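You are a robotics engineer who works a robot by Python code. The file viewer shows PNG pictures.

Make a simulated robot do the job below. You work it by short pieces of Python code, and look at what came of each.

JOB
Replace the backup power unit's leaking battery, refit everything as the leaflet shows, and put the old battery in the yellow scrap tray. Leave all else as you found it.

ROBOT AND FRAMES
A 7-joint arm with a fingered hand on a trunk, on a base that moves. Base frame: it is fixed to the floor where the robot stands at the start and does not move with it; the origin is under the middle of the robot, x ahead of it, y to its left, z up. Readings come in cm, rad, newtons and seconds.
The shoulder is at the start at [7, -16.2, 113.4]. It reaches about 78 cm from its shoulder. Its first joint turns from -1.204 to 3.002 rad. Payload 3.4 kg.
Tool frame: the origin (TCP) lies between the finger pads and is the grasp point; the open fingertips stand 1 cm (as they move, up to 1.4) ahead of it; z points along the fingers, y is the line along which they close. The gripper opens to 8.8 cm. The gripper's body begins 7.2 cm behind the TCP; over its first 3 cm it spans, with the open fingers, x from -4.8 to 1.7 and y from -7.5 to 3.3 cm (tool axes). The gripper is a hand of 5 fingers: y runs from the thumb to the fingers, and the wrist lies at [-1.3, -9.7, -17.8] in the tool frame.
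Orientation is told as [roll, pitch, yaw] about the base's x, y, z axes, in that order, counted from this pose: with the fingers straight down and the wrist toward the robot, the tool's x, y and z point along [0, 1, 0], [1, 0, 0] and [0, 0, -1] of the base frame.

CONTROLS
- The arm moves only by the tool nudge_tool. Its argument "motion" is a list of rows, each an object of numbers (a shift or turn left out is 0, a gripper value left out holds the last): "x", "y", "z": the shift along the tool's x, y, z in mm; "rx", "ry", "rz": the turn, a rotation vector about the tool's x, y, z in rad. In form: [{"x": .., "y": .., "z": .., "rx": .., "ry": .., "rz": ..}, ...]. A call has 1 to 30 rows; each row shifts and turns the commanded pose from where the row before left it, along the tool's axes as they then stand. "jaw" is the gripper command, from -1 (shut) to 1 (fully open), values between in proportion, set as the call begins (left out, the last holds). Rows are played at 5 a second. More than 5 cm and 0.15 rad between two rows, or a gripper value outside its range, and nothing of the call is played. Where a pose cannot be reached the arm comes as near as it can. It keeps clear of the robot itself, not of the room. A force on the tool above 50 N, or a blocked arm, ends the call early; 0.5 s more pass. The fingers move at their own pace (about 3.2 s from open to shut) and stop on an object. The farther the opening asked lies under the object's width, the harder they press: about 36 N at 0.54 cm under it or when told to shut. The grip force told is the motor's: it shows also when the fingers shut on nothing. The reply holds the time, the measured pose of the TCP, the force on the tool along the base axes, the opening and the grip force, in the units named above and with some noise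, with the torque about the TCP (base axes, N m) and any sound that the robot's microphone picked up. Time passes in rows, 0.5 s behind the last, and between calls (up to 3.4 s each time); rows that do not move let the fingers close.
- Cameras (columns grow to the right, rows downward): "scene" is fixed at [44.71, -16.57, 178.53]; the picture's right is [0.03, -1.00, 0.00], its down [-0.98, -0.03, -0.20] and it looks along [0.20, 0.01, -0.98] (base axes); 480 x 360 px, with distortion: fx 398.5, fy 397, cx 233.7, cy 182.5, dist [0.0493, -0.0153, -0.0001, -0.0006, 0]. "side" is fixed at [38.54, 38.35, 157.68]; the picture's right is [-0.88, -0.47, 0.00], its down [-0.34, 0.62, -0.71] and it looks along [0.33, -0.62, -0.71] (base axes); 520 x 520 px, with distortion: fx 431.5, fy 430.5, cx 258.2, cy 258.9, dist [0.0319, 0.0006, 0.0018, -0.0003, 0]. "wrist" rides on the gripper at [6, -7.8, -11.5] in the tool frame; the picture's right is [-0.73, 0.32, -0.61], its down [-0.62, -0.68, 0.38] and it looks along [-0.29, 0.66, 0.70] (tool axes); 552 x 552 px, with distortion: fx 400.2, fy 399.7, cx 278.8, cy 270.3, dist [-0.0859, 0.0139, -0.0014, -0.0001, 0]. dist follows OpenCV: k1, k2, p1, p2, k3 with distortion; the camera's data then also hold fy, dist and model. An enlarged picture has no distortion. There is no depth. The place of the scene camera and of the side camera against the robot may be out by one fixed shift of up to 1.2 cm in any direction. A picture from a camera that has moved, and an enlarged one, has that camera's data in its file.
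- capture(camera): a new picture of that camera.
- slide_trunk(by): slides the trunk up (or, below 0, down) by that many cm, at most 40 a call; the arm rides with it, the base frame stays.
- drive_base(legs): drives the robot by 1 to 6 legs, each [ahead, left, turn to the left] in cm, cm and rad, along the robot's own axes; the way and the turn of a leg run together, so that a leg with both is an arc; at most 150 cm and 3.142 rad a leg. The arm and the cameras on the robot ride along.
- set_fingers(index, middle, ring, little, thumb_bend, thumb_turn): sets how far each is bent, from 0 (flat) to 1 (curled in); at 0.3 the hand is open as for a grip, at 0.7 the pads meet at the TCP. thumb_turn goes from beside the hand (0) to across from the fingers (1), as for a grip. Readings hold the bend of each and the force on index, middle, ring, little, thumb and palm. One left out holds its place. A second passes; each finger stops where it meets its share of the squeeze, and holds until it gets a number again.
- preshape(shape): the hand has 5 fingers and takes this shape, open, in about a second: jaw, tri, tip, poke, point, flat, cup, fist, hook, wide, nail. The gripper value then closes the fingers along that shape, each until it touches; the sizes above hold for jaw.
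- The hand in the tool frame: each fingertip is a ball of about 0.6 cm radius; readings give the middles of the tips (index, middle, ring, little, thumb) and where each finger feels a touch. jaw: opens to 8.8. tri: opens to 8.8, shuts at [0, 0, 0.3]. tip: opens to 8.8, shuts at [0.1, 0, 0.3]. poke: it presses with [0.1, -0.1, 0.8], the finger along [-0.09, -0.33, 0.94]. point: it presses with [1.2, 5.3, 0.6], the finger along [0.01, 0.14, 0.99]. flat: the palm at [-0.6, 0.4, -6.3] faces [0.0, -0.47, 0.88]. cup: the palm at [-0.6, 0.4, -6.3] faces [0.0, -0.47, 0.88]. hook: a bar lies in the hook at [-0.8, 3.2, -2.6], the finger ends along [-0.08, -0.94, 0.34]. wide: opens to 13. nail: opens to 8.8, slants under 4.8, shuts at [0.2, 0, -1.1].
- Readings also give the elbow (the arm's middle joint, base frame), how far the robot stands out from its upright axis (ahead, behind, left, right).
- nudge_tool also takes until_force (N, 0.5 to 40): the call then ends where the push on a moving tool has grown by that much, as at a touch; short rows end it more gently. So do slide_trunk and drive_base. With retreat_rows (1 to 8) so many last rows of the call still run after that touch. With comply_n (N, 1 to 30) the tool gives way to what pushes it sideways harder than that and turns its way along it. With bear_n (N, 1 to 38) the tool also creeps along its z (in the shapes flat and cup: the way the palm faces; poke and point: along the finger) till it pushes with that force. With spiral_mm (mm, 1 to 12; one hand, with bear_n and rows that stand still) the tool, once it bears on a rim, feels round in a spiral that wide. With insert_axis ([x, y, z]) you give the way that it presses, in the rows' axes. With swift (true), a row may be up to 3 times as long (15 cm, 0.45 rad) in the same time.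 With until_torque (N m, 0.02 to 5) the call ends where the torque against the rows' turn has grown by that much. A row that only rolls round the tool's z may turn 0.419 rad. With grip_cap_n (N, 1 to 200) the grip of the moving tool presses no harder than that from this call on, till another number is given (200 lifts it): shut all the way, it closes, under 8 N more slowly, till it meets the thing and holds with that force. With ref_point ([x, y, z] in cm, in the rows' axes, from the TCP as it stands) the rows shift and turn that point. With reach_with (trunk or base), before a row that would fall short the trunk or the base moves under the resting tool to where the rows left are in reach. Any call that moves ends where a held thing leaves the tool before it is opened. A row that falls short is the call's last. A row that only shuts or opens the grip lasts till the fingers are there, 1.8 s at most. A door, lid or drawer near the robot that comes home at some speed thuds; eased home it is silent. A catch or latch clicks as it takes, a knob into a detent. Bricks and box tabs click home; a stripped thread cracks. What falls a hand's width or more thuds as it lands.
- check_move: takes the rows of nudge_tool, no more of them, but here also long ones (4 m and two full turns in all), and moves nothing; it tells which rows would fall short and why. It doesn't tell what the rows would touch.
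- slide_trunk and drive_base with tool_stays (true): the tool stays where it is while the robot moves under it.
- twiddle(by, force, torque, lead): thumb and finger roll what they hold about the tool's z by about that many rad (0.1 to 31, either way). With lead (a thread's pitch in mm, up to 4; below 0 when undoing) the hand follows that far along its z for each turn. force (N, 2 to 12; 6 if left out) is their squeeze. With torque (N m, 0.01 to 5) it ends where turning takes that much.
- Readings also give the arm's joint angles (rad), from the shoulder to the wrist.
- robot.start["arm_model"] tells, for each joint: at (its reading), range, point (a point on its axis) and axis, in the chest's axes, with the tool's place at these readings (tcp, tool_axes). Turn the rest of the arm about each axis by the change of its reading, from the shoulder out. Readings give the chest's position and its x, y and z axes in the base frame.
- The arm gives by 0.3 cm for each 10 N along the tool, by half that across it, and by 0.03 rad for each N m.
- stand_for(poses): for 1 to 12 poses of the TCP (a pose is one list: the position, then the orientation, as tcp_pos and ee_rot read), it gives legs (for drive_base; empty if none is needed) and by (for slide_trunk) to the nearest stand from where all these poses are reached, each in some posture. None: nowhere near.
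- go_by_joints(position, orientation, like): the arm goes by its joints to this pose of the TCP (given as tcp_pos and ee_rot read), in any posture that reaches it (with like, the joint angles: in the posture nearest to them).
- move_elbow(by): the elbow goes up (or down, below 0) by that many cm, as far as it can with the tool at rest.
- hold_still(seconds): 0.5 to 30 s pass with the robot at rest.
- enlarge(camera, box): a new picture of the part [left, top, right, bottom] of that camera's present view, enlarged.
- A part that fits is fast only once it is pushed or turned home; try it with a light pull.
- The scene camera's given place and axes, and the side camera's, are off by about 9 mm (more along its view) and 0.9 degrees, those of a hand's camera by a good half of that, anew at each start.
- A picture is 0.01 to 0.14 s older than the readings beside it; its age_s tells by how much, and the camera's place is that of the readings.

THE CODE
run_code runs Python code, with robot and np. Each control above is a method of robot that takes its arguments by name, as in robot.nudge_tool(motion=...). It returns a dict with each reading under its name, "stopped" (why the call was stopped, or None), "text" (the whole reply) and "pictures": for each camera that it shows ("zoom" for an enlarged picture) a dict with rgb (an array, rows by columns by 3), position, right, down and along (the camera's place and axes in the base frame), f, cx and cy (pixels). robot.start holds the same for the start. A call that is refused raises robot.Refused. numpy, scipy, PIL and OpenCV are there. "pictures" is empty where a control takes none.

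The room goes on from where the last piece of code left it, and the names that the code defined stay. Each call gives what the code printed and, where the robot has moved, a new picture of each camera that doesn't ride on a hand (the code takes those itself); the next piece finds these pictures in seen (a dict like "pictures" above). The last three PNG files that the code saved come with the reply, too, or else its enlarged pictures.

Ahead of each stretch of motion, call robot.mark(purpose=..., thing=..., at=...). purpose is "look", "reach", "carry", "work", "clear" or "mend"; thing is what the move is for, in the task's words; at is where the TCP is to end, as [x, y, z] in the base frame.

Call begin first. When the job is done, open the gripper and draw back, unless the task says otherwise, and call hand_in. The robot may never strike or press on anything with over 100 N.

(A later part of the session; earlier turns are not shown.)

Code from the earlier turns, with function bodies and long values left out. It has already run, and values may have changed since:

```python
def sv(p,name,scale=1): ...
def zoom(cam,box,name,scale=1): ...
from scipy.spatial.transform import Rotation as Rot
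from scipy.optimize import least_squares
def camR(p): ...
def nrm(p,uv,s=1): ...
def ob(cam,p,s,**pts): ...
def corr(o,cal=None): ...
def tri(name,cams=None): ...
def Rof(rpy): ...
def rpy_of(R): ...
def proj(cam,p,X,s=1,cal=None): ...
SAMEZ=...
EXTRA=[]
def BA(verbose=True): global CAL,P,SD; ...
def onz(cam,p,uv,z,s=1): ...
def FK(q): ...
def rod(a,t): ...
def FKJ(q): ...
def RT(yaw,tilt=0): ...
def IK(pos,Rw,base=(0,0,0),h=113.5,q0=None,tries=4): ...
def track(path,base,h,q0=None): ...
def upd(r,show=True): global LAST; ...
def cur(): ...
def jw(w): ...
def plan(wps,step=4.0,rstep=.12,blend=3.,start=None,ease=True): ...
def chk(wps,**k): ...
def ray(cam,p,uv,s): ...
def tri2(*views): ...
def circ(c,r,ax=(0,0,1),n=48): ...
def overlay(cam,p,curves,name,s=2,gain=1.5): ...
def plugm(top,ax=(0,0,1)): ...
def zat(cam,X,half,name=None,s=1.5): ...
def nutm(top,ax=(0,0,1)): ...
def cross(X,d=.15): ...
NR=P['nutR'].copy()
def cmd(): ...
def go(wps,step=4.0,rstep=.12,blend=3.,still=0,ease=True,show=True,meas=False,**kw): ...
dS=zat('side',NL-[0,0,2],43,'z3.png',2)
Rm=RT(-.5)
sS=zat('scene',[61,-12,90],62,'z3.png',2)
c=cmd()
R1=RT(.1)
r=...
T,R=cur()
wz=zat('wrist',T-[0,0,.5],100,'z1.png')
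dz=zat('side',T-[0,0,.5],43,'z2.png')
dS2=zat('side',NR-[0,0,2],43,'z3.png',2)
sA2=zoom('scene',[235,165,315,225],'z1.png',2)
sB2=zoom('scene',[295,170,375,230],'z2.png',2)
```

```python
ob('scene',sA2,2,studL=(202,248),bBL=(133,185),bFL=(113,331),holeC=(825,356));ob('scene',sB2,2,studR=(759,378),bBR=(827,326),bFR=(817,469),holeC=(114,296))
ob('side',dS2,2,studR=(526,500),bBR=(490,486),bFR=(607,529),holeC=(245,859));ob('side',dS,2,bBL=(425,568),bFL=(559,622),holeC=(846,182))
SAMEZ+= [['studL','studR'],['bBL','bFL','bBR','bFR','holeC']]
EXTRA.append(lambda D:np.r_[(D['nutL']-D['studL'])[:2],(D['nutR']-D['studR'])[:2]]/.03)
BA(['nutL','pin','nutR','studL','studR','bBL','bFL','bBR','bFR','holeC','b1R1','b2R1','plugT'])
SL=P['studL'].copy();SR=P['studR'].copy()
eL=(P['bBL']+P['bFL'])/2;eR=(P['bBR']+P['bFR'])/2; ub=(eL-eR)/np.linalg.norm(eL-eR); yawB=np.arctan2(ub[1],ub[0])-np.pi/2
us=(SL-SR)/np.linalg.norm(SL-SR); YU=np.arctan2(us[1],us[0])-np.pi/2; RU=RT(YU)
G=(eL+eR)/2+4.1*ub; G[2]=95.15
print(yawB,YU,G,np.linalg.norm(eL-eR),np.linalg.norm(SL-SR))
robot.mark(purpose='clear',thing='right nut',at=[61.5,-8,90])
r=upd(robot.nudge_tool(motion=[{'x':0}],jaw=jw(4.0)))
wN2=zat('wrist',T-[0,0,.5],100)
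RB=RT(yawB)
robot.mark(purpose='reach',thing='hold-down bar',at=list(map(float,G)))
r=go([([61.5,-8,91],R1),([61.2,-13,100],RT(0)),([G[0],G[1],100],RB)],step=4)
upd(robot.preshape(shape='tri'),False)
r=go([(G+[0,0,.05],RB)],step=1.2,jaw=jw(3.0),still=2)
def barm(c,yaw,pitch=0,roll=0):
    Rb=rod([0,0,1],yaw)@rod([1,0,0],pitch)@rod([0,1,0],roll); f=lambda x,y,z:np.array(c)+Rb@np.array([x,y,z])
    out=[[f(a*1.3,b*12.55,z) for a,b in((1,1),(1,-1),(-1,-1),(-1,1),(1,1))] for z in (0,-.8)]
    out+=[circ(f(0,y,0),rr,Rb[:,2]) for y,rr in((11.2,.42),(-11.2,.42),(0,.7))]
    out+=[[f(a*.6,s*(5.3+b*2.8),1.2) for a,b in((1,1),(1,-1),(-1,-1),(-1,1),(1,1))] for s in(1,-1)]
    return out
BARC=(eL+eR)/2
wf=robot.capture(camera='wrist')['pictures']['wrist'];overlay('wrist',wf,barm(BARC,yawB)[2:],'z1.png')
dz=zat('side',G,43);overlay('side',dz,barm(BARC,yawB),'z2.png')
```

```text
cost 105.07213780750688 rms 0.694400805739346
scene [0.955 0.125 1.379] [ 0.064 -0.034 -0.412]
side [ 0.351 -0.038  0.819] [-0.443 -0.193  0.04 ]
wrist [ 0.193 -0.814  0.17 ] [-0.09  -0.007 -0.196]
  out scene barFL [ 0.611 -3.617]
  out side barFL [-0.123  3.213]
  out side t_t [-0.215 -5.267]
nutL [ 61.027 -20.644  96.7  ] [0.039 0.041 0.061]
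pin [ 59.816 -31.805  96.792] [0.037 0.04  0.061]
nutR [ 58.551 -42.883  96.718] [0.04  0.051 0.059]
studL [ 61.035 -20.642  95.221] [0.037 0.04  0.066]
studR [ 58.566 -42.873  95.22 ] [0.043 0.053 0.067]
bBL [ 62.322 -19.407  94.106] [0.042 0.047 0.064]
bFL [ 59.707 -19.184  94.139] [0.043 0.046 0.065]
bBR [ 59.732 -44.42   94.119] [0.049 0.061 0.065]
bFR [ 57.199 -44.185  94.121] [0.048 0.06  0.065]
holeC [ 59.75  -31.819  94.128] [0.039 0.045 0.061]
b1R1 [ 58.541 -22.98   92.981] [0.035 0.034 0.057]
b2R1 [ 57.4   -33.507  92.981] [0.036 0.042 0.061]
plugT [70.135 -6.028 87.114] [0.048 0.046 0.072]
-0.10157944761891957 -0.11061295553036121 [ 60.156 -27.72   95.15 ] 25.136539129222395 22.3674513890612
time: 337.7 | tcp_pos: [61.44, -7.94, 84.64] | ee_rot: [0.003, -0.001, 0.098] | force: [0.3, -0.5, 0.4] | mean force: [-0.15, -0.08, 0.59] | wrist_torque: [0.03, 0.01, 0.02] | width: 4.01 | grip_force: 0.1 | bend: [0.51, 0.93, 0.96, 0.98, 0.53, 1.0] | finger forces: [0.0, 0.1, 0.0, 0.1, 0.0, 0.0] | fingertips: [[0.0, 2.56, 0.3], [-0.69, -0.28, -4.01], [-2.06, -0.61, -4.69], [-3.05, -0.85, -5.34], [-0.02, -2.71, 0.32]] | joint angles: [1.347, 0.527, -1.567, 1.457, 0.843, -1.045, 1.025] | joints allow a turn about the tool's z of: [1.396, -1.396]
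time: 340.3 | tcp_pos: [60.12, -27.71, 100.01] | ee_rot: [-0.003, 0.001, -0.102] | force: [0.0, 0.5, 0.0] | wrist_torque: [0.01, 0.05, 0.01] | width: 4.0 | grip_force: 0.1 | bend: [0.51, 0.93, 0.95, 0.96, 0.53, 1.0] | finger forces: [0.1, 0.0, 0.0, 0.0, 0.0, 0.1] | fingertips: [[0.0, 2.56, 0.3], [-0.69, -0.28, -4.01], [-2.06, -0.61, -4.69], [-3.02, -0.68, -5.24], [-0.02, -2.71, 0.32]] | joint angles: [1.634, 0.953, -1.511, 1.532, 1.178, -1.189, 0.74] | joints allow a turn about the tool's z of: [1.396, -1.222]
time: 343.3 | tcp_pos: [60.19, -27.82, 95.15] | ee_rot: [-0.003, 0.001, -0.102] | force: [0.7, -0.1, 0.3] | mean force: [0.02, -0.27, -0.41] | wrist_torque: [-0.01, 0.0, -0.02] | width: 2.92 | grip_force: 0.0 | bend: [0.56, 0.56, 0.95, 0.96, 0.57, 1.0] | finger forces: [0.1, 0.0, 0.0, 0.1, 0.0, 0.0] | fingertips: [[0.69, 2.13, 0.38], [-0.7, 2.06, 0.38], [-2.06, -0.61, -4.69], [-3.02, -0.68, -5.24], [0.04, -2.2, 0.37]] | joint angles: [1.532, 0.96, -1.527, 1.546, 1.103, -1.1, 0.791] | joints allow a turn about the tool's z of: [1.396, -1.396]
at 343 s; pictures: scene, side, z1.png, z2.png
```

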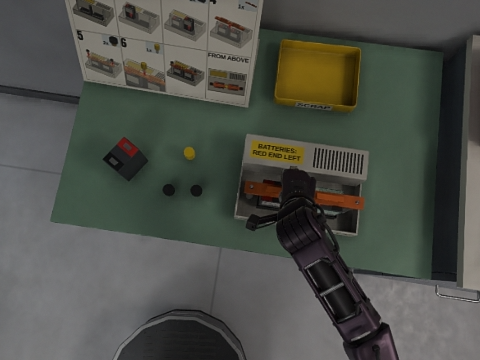

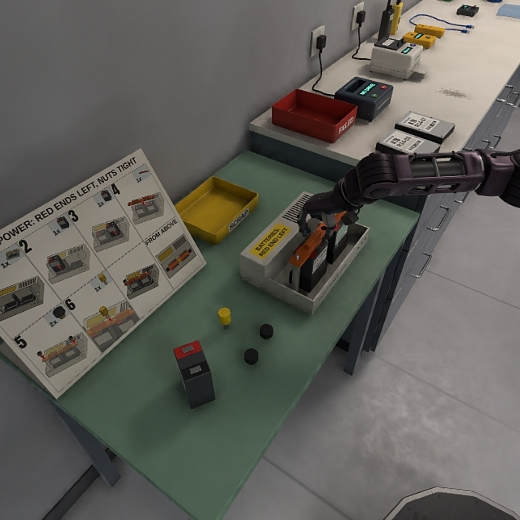

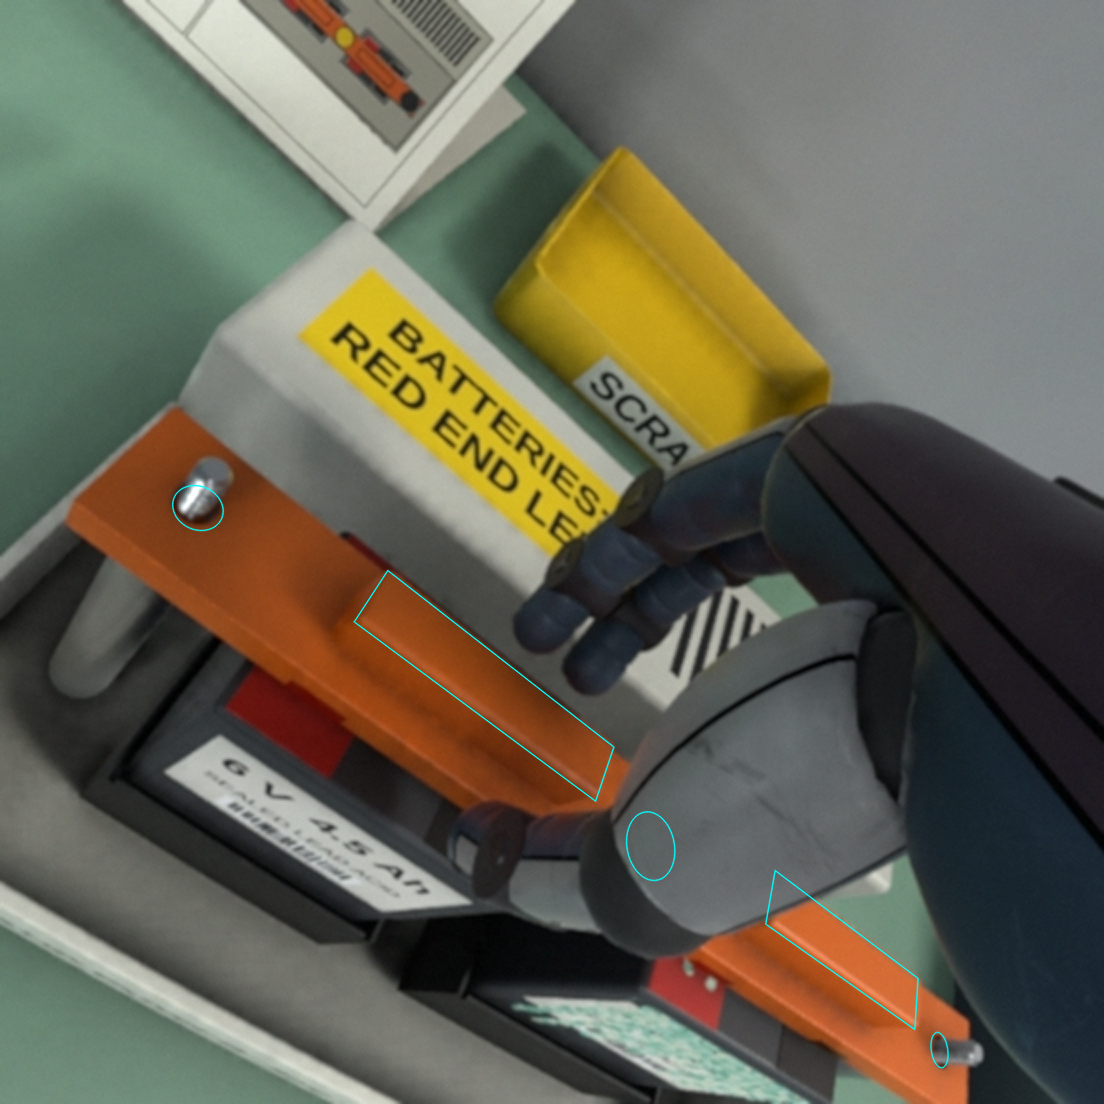

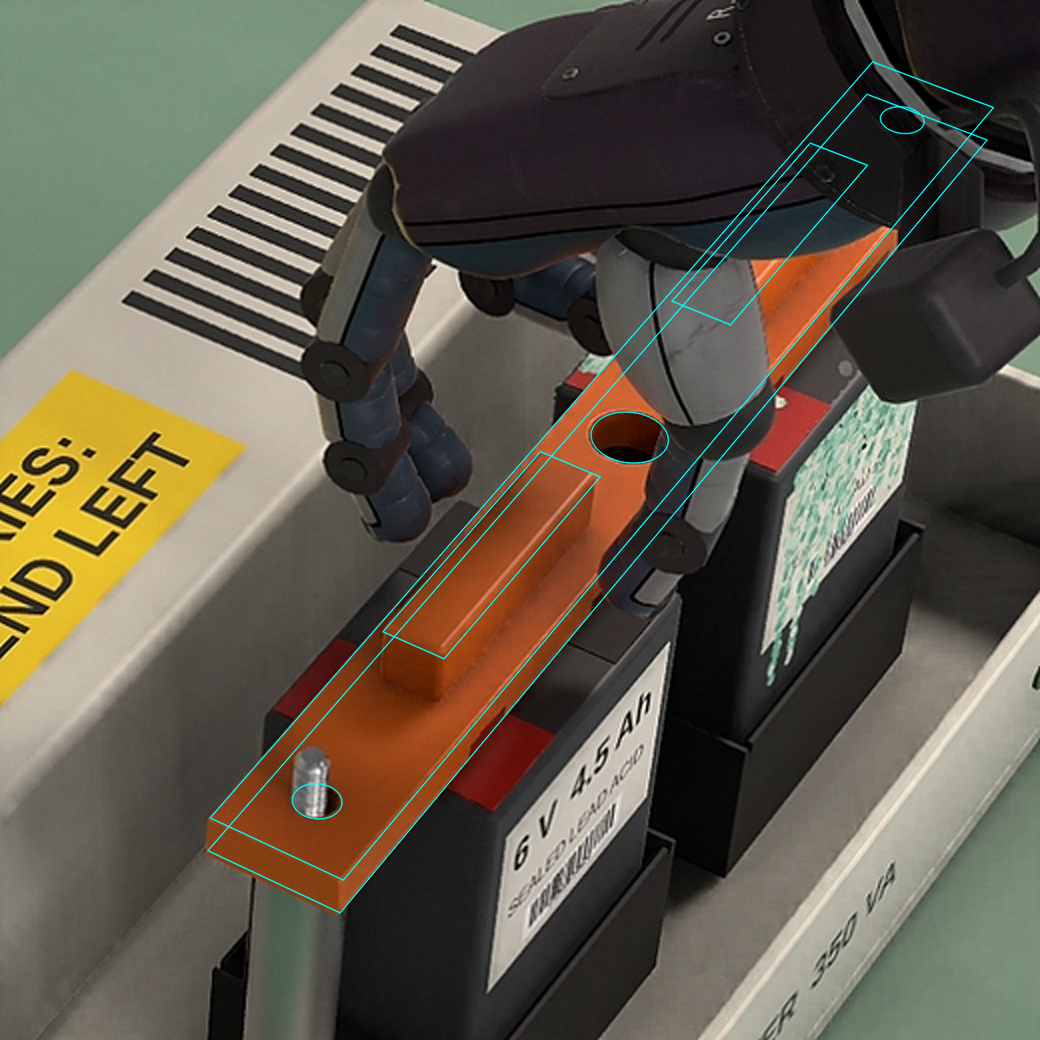

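```python
ob('wrist',wf,2,studL=(213,470),studR=(976,1053),bBL=(177,405),bFL=(74,501),Y1=(373,268),Y4=(298,336),b1R1=(226,709),b1R2=(331,777),lab1a=(219,736),lab1b=(164,772))
r=upd(robot.nudge_tool(motion=[{'x':0}],jaw=-1,grip_cap_n=22))
BARGRIP=cur()
if min(r['finger forces'][:2])>2 and .6<r['width']<1.4:
    robot.mark(purpose='carry',thing='hold-down bar',at=[56,5,84])
    r=upd(robot.nudge_tool(motion=[{'z':-d} for d in (2,3,4,5,5,5,5,4,2)],until_force=8))
wf=robot.capture(camera='wrist')['pictures']['wrist']; dl=cur()[0]-BARGRIP[0];overlay('wrist',wf,barm(BARC+dl,yawB)[2:],'z1.png')
dz=zat('side',G+[0,0,2],43);overlay('side',dz,barm(BARC+dl,yawB),'z2.png')
```

```text
time: 345.1 | tcp_pos: [60.3, -27.97, 95.07] | ee_rot: [-0.001, 0.001, -0.102] | force: [3.1, -0.5, 0.0] | mean force: [0.56, 0.4, 0.26] | wrist_torque: [0.0, -0.02, -0.06] | width: 0.46 | grip_force: 22.2 | bend: [0.67, 0.69, 0.99, 1.0, 0.66, 1.0] | finger forces: [14.8, 11.1, 0.0, 0.0, 23.0, 0.0] | fingertips: [[1.02, 0.68, 0.25], [-1.08, 0.75, 0.38], [-2.02, -0.62, -5.07], [-3.01, -0.78, -5.61], [0.13, -1.04, 0.28]] | touch: [[1.14, 0.5, 0.37], [-1.09, 0.4, 0.28], -, -, [0.05, -0.79, 0.19]] | joint angles: [1.534, 0.96, -1.527, 1.543, 1.103, -1.098, 0.787] | joints allow a turn about the tool's z of: [1.396, -1.396]
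at 345 s; pictures: scene, side, z1.png, z2.png
```

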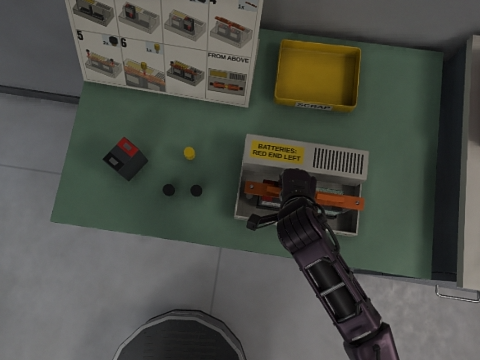

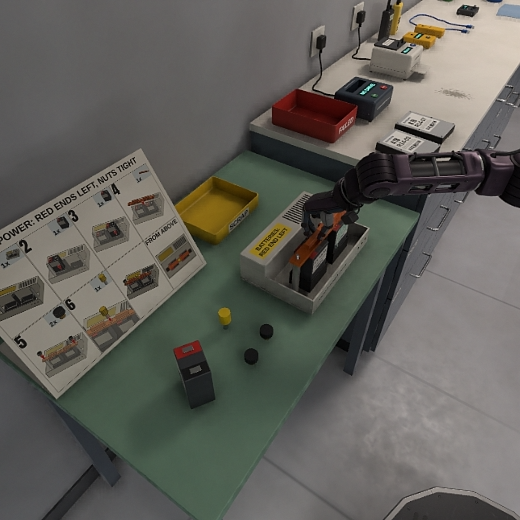

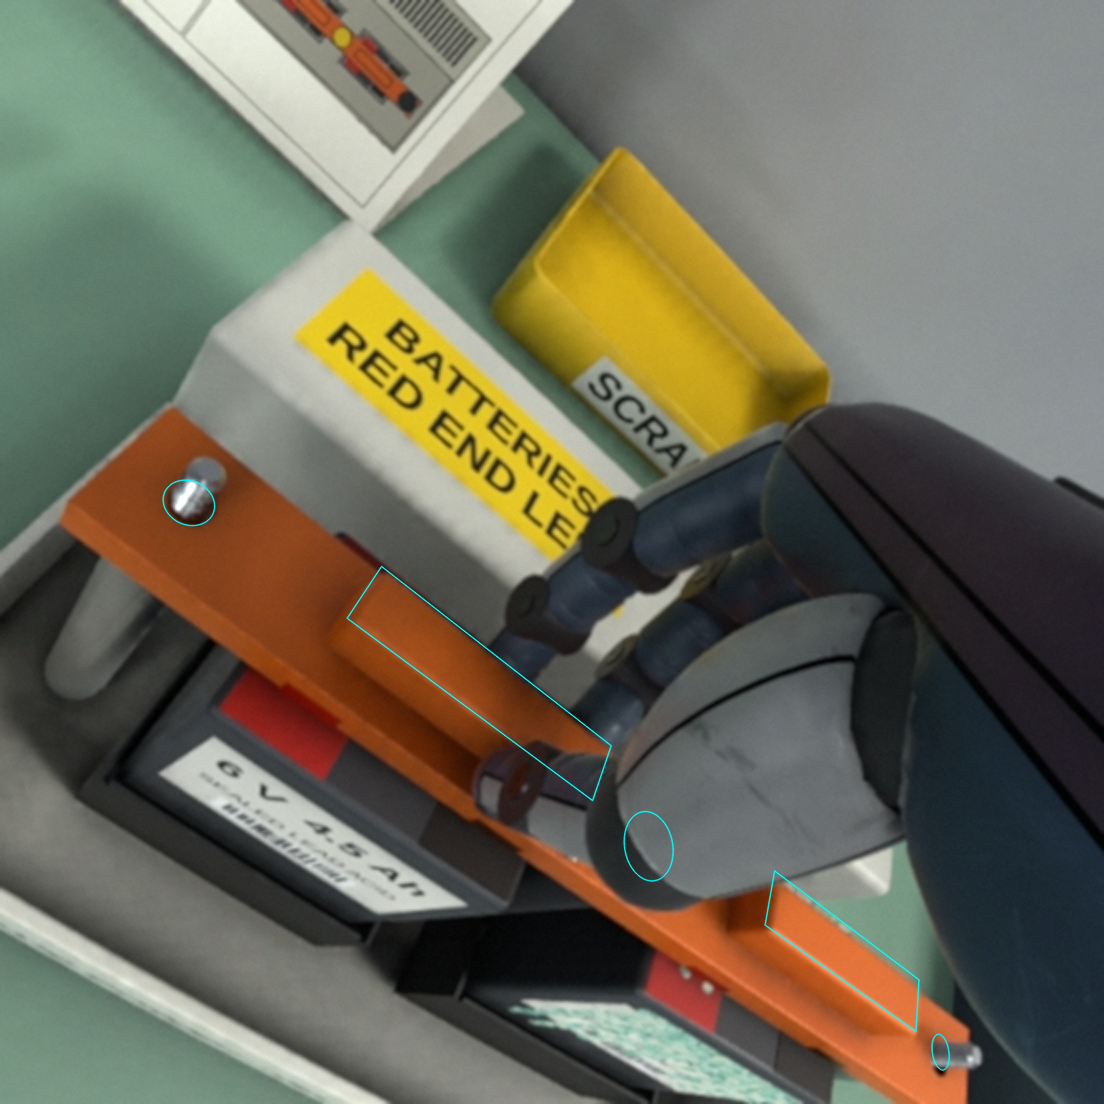

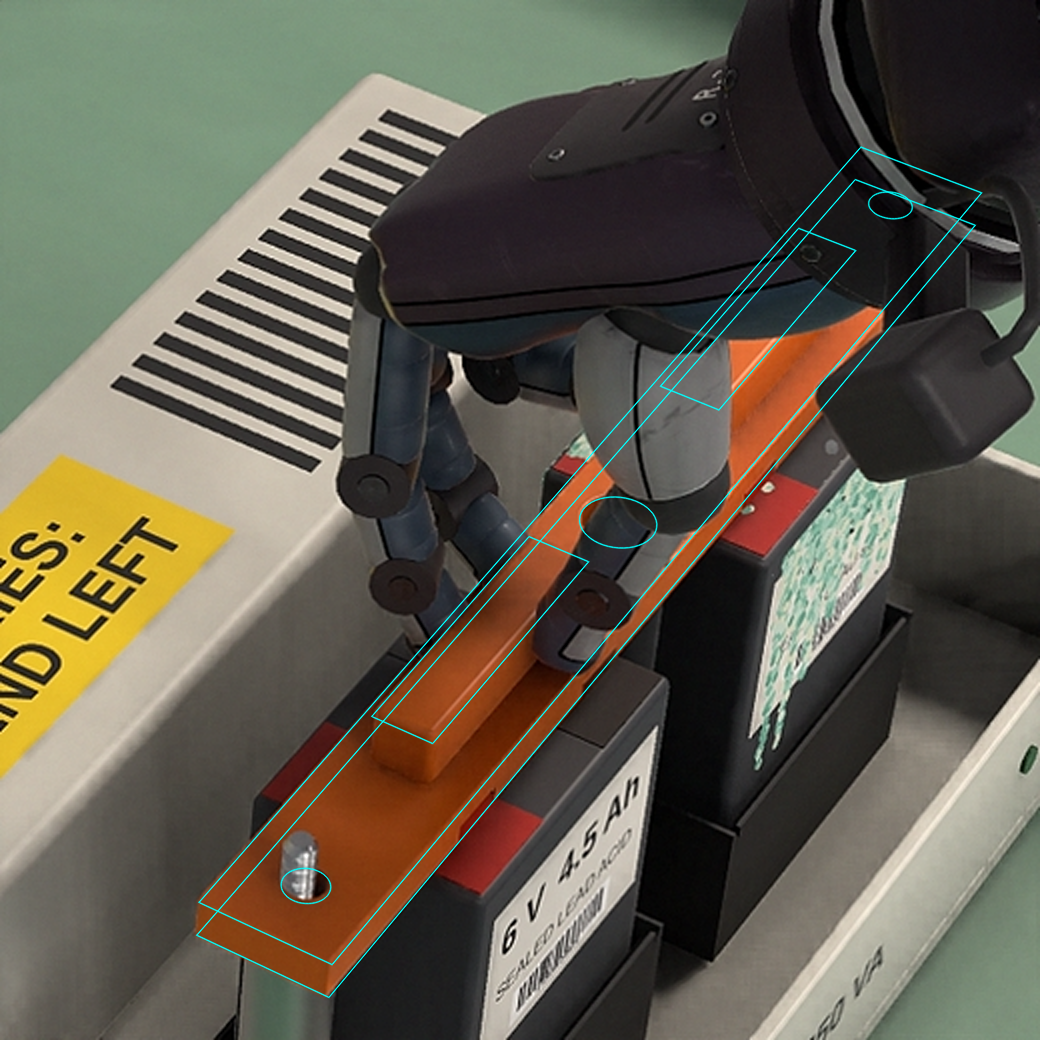

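```python
robot.mark(purpose='carry',thing='hold-down bar',at=[55.5,5,84])
r=upd(robot.nudge_tool(motion=[{'z':-d} for d in (2,3,4,5,5,5,5,4,2)],until_force=8))
wf=robot.capture(camera='wrist')['pictures']['wrist']; dl=cur()[0]-BARGRIP[0];overlay('wrist',wf,barm(BARC+dl,yawB)[2:],'z1.png')
dz=zat('side',G+[0,0,2],43);overlay('side',dz,barm(BARC+dl,yawB),'z2.png')
```

```text
time: 347.5 | tcp_pos: [60.22, -27.87, 98.52] | ee_rot: [0.0, 0.002, -0.104] | force: [-0.5, -2.8, -1.9] | wrist_torque: [0.02, 0.0, -0.03] | width: 0.51 | grip_force: 22.4 | bend: [0.68, 0.68, 1.0, 1.0, 0.65, 1.0] | finger forces: [12.4, 10.7, 0.0, 0.0, 21.3, 0.0] | fingertips: [[0.35, 0.87, 0.26], [-0.72, 0.7, 0.25], [-2.04, -0.39, -5.53], [-3.1, -0.54, -5.94], [-0.17, -0.96, 0.19]] | touch: [[0.36, 0.46, 0.42], [-0.69, 0.54, 0.34], -, -, [-0.13, -0.74, 0.17]] | joint angles: [1.593, 0.958, -1.506, 1.543, 1.148, -1.166, 0.761] | joints allow a turn about the tool's z of: [1.396, -1.222]
at 348 s; pictures: scene, side, z1.png, z2.png
```

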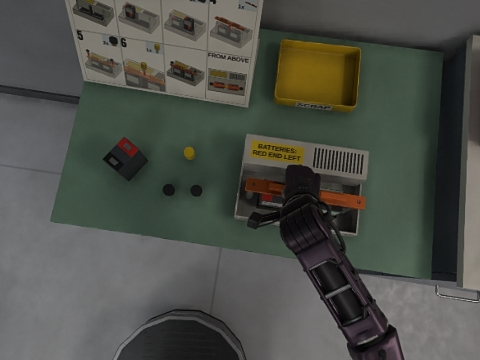

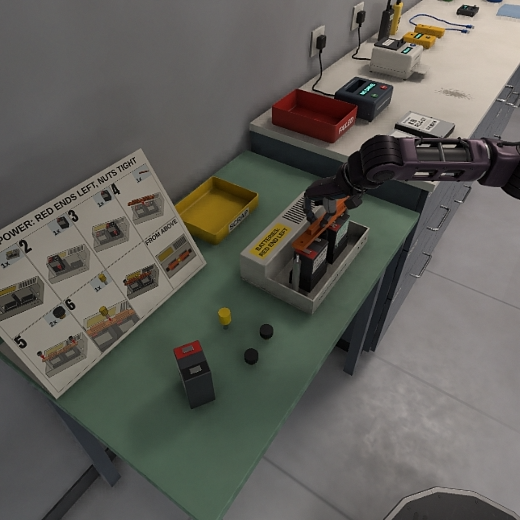

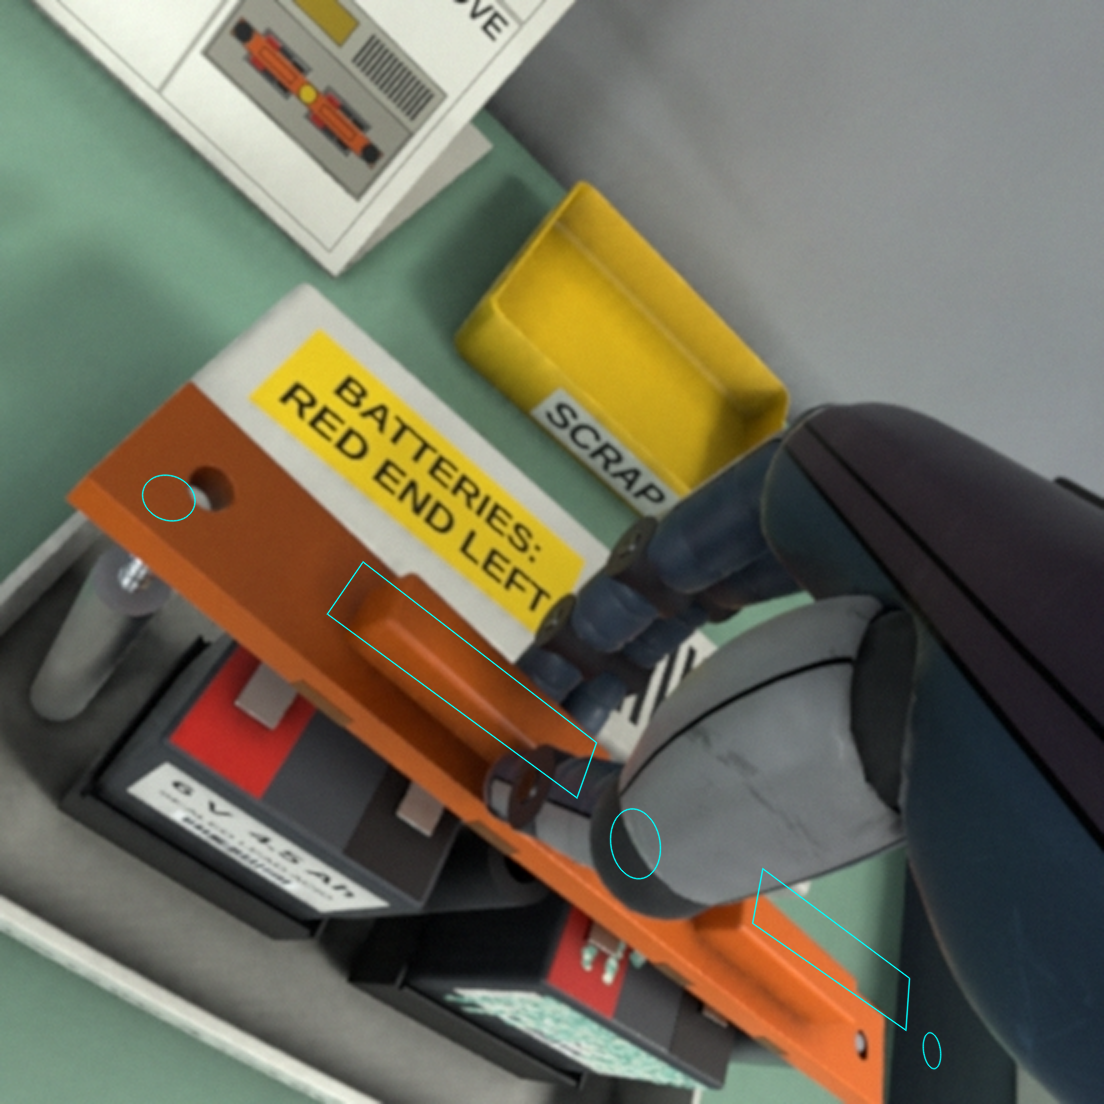

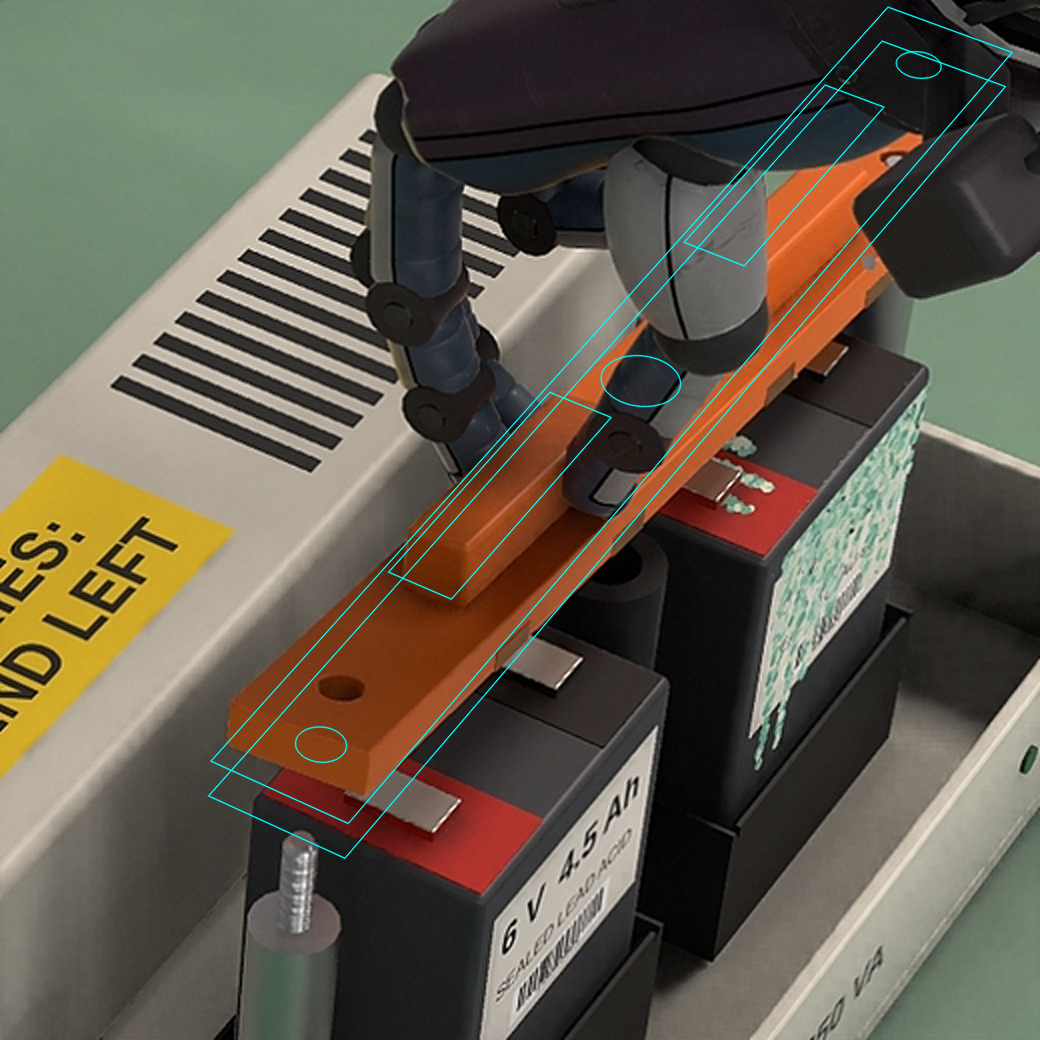

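```python
r=upd(robot.nudge_tool(motion=[{'ry':-.025,'z':-.5}]*6+[{'x':0}]*3,until_force=8))
wf=robot.capture(camera='wrist')['pictures']['wrist']; dl=cur()[0]-BARGRIP[0];overlay('wrist',wf,barm(BARC+dl,yawB)[2:],'z1.png')
dz=zat('side',G+[0,0,2],43);overlay('side',dz,barm(BARC+dl,yawB),'z2.png')
sz=zat('scene',BARC+dl,75);overlay('scene',sz,barm(BARC+dl,yawB)[2:5],'z3.png',2.5)
```

```text
time: 349.6 | tcp_pos: [60.21, -27.7, 99.04] | ee_rot: [-0.143, 0.002, -0.104] | force: [0.1, -0.3, -1.2] | mean force: [0.04, -0.07, -1.12] | wrist_torque: [0.05, -0.01, 0.02] | width: 0.5 | grip_force: 22.2 | bend: [0.7, 0.67, 1.0, 1.0, 0.65, 1.0] | finger forces: [10.8, 12.8, 0.0, 0.1, 22.8, 0.0] | fingertips: [[0.36, 0.69, 0.34], [-0.52, 0.9, 0.38], [-2.04, -0.39, -5.53], [-3.1, -0.54, -5.94], [-0.44, -0.99, 0.22]] | touch: [[0.4, 0.33, 0.31], [-0.61, 0.59, 0.22], -, -, [-0.33, -0.79, 0.19]] | joint angles: [1.625, 0.904, -1.543, 1.555, 1.054, -1.267, 0.775] | joints allow a turn about the tool's z of: [1.222, -1.396]
at 350 s; pictures: scene, side, z1.png, z2.png, z3.png
```

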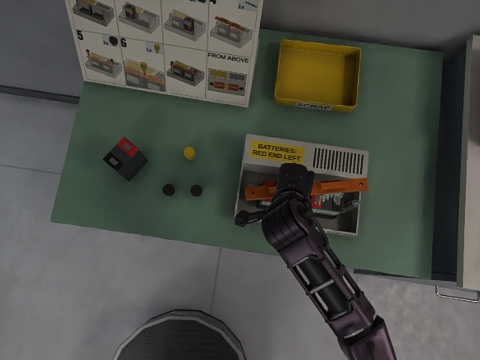

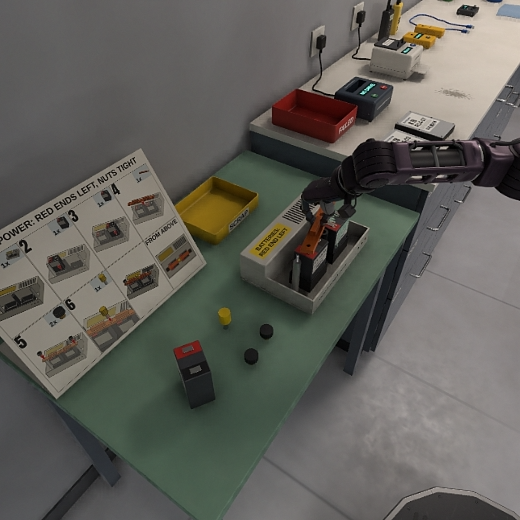

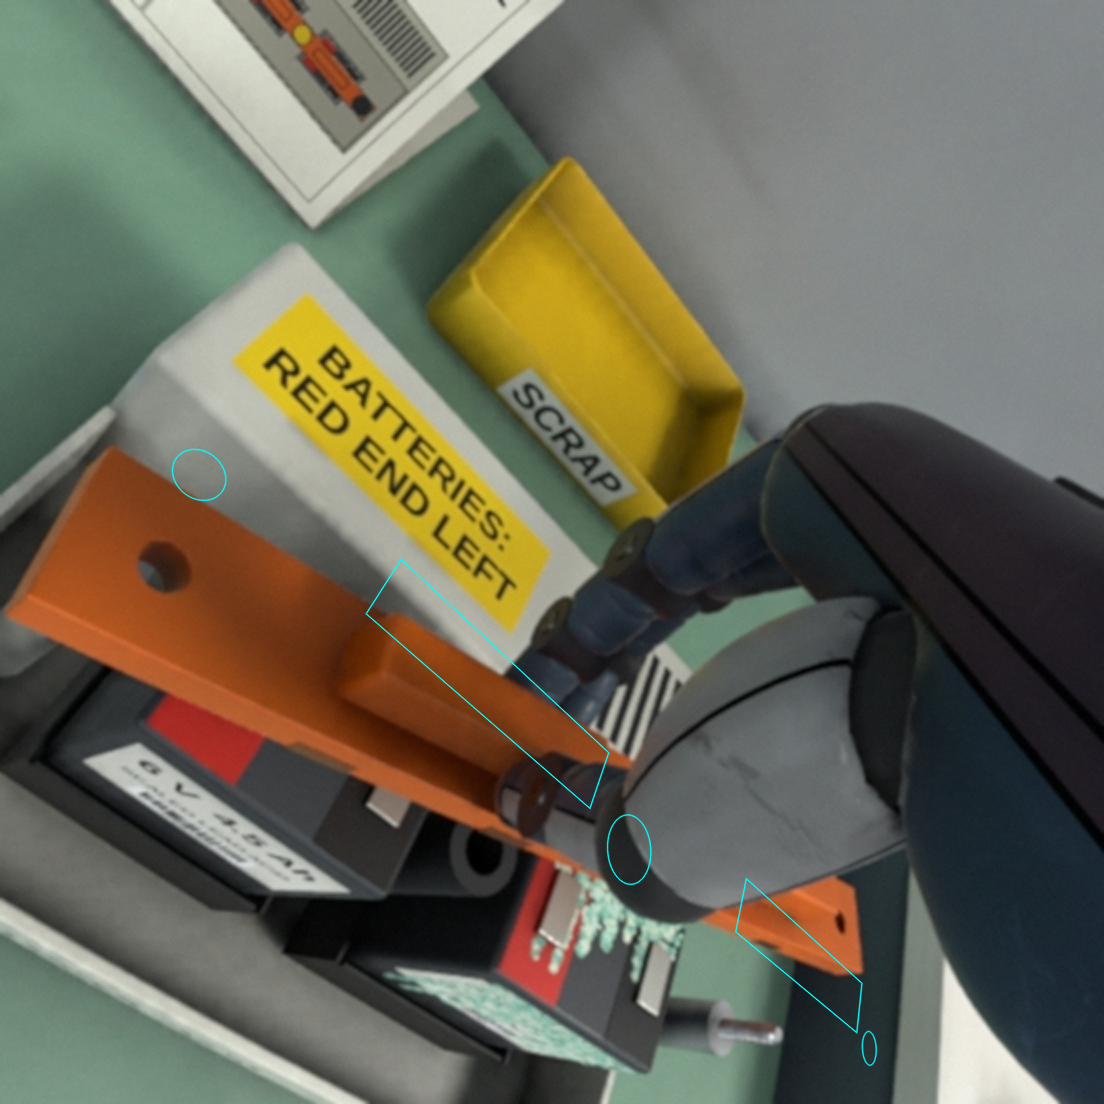

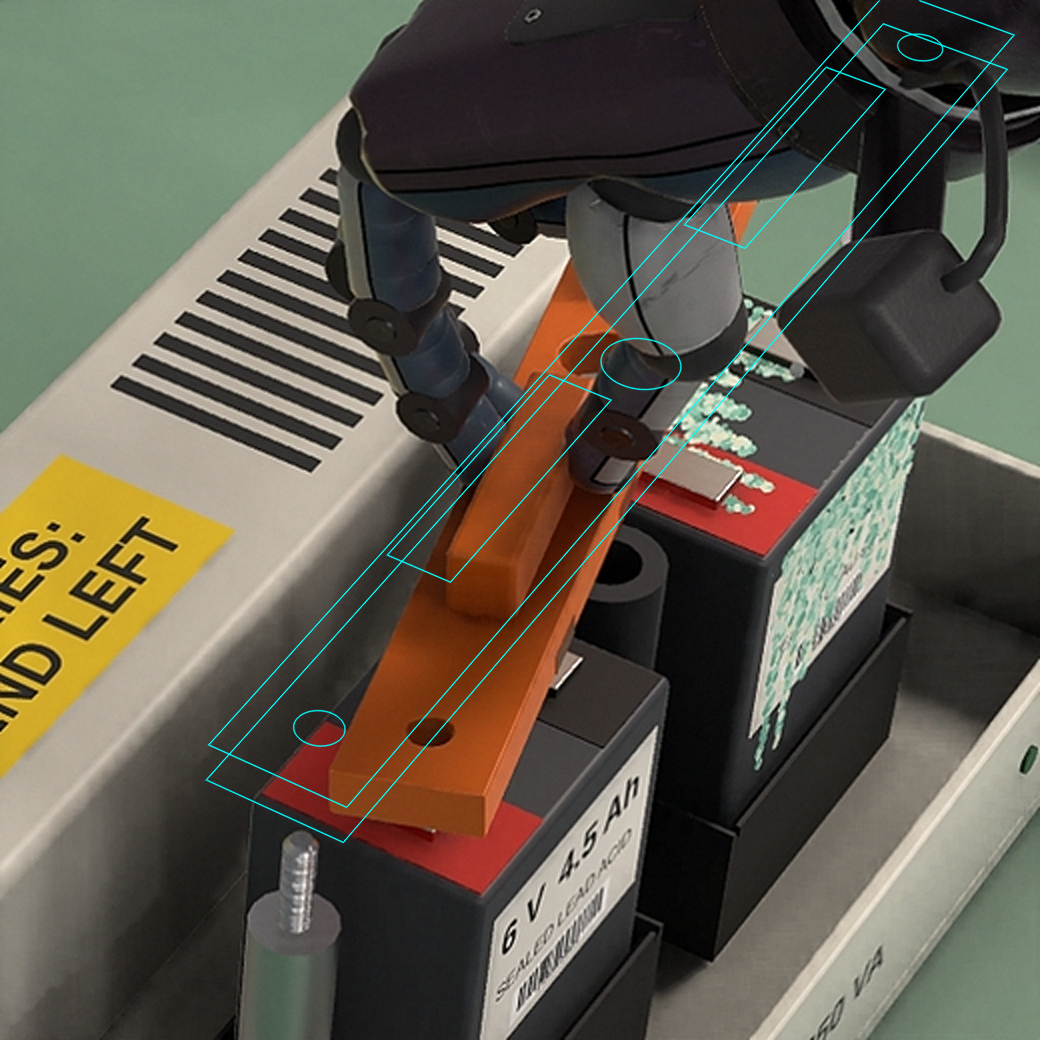

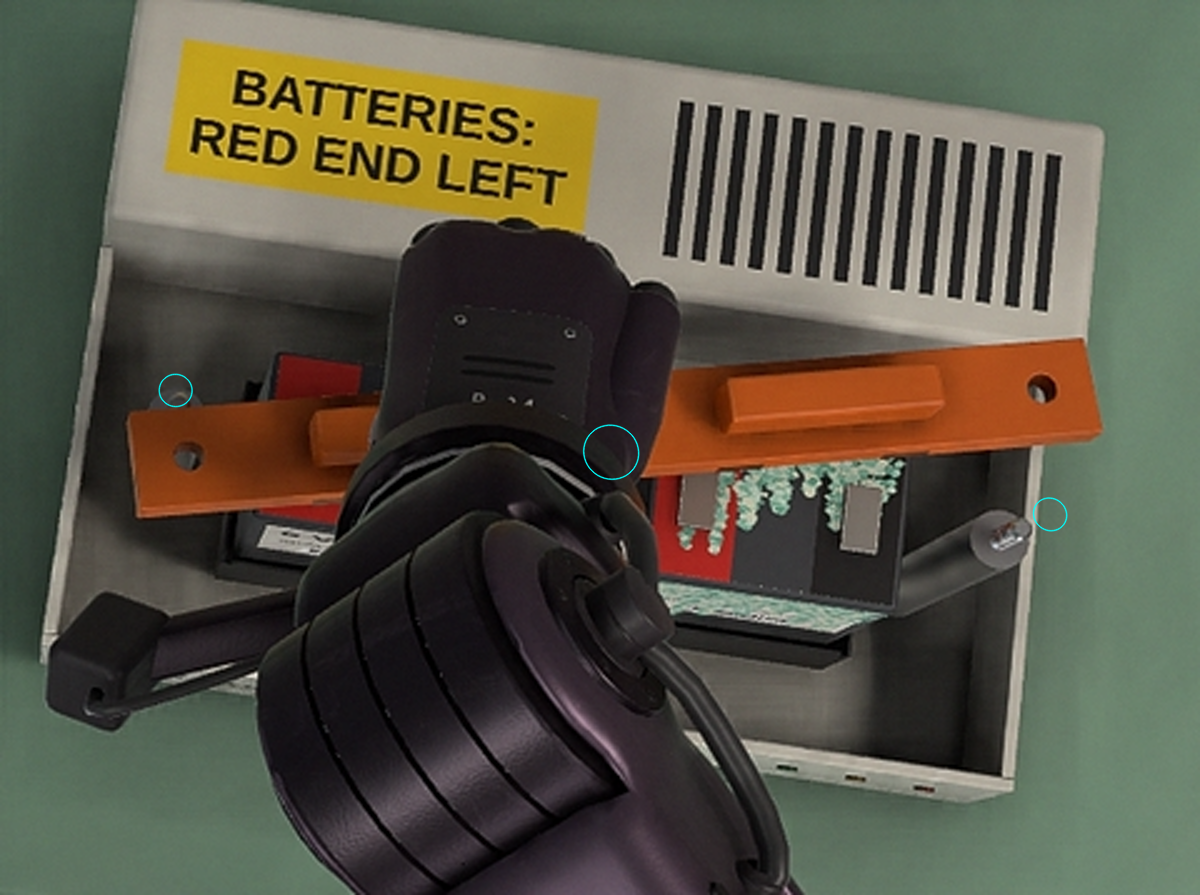

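```python
BM=dict(BL=(1.3,12.56,0),FL=(-1.3,12.56,0),BR=(1.3,-12.56,0),FR=(-1.3,-12.56,0),hL=(0,11.19,0),hR=(0,-11.19,0),hC=(0,0,0),FLb=(-1.3,12.56,-.8),BLb=(1.3,12.56,-.8),FRb=(-1.3,-12.56,-.8))
def fitpose(model,views,c0,yaw0,flat=False):
    def f(x):
        R=Rot.from_euler('xyz',x[3:]).as_matrix();o=[]
        for cam,p,s,pts in views:
            for k,uv in pts.items():
                X=x[:3]+R@np.array(model[k]); C,d=ray(cam,p,uv,s); v=X-C; o.append(v-d*(d@v))
        return np.r_[np.concatenate(o),x[3:5]*(100 if flat else 0)]
    s=least_squares(f,np.r_[c0,0,0,yaw0]); print('fit',s.x[:3],np.round(s.x[3:],4),'max res',np.abs(s.fun).max().round(3))
    return s.x[:3],Rot.from_euler('xyz',s.x[3:]).as_matrix()
bc,bR=fitpose(BM,[('wrist',wf,2,dict(BL=(111,446),FL=(14,596),hL=(164,567),hR=(840,921),FR=(862,971))),('side',dz,2,dict(BL=(330,772),FL=(489,797),hL=(431,732))),('scene',sz,2.5,dict(BL=(129,412),FL=(139,515),hL=(189,456),hR=(1042,388),BR=(1083,338),FR=(1102,433)))],BARC+dl,.1)
T,R=cur(); inp=R.T@(bc-T); inR=R.T@bR
def toolfor(c,Rb,inp,inR): Rt=Rb@inR.T; return np.array(c)-Rt@inp,Rt
Tt,Rt=toolfor([55.3,.5,82.95],rod([0,0,1],0.0),inp,inR); print(Tt,rpy_of(Rt))
wps=[([58,-12,99],Rt),(Tt+[0,0,13],Rt),(Tt+[0,0,1],Rt)]
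print(robot.check_move(motion=plan(wps+[(Tt,Rt)],start=cmd()))['text'])
```

```text
fit [ 60.499 -31.791  97.704] [0.071 0.085 0.143] max res 0.147
[55.484  4.676 84.014] [-0.191 -0.097 -0.242]
every row is in reach
fingertips at the last pose, as now bent (base frame): [[56.3, 4.8, 83.7], [56.2, 3.9, 83.8], [54.3, 3.9, 89.8], [53.9, 3.0, 90.3], [54.4, 4.5, 83.8]]
at 350 s; pictures: scene, side
```

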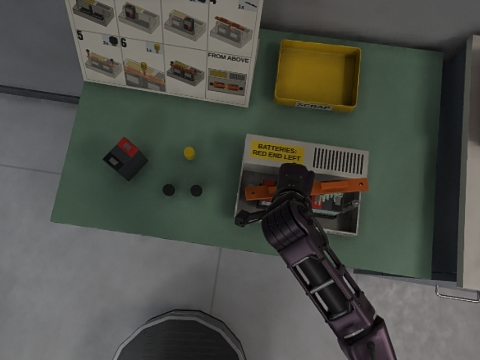

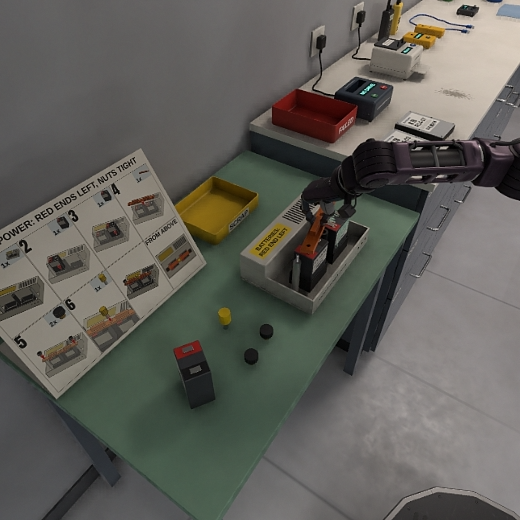

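```python
Rt=Rof([-.19,-.07,-.242])
r=go([([58,-20,100.8],Rt),([55.7,1,98.5],Rt),(Tt+[0,0,9],Rt),(Tt+[0,0,2],Rt)],step=2.6,rstep=.04)
T,R=cur(); bc=T+R@inp; e=Rot.from_matrix(R@inR).as_euler('xyz')
wf=robot.capture(camera='wrist')['pictures']['wrist'];overlay('wrist',wf,barm(bc,e[2],e[0],e[1])[2:],'z1.png')
dz=zat('side',bc,75);overlay('side',dz,barm(bc,e[2],e[0],e[1])[2:],'z2.png')
```

```text
time: 354.6 | tcp_pos: [55.5, 4.68, 86.13] | ee_rot: [-0.185, -0.066, -0.237] | force: [-0.6, -0.5, 0.4] | wrist_torque: [0.04, 0.01, 0.0] | width: 0.49 | grip_force: 22.3 | bend: [0.68, 0.68, 1.0, 1.0, 0.65, 1.0] | finger forces: [10.5, 11.5, 0.1, 0.0, 21.1, 0.0] | fingertips: [[0.91, 0.81, 0.26], [-0.72, 0.81, 0.32], [-2.04, -0.39, -5.53], [-3.1, -0.54, -5.94], [0.03, -1.14, 0.13]] | touch: [[0.97, 0.48, 0.42], [-0.68, 0.51, 0.31], -, -, [0.15, -0.72, 0.15]] | joint angles: [1.656, -0.024, -2.077, 1.407, 1.033, -1.372, 1.798] | joints allow a turn about the tool's z of: [0.524, -2.269]
at 355 s; pictures: scene, side, z1.png, z2.png
```

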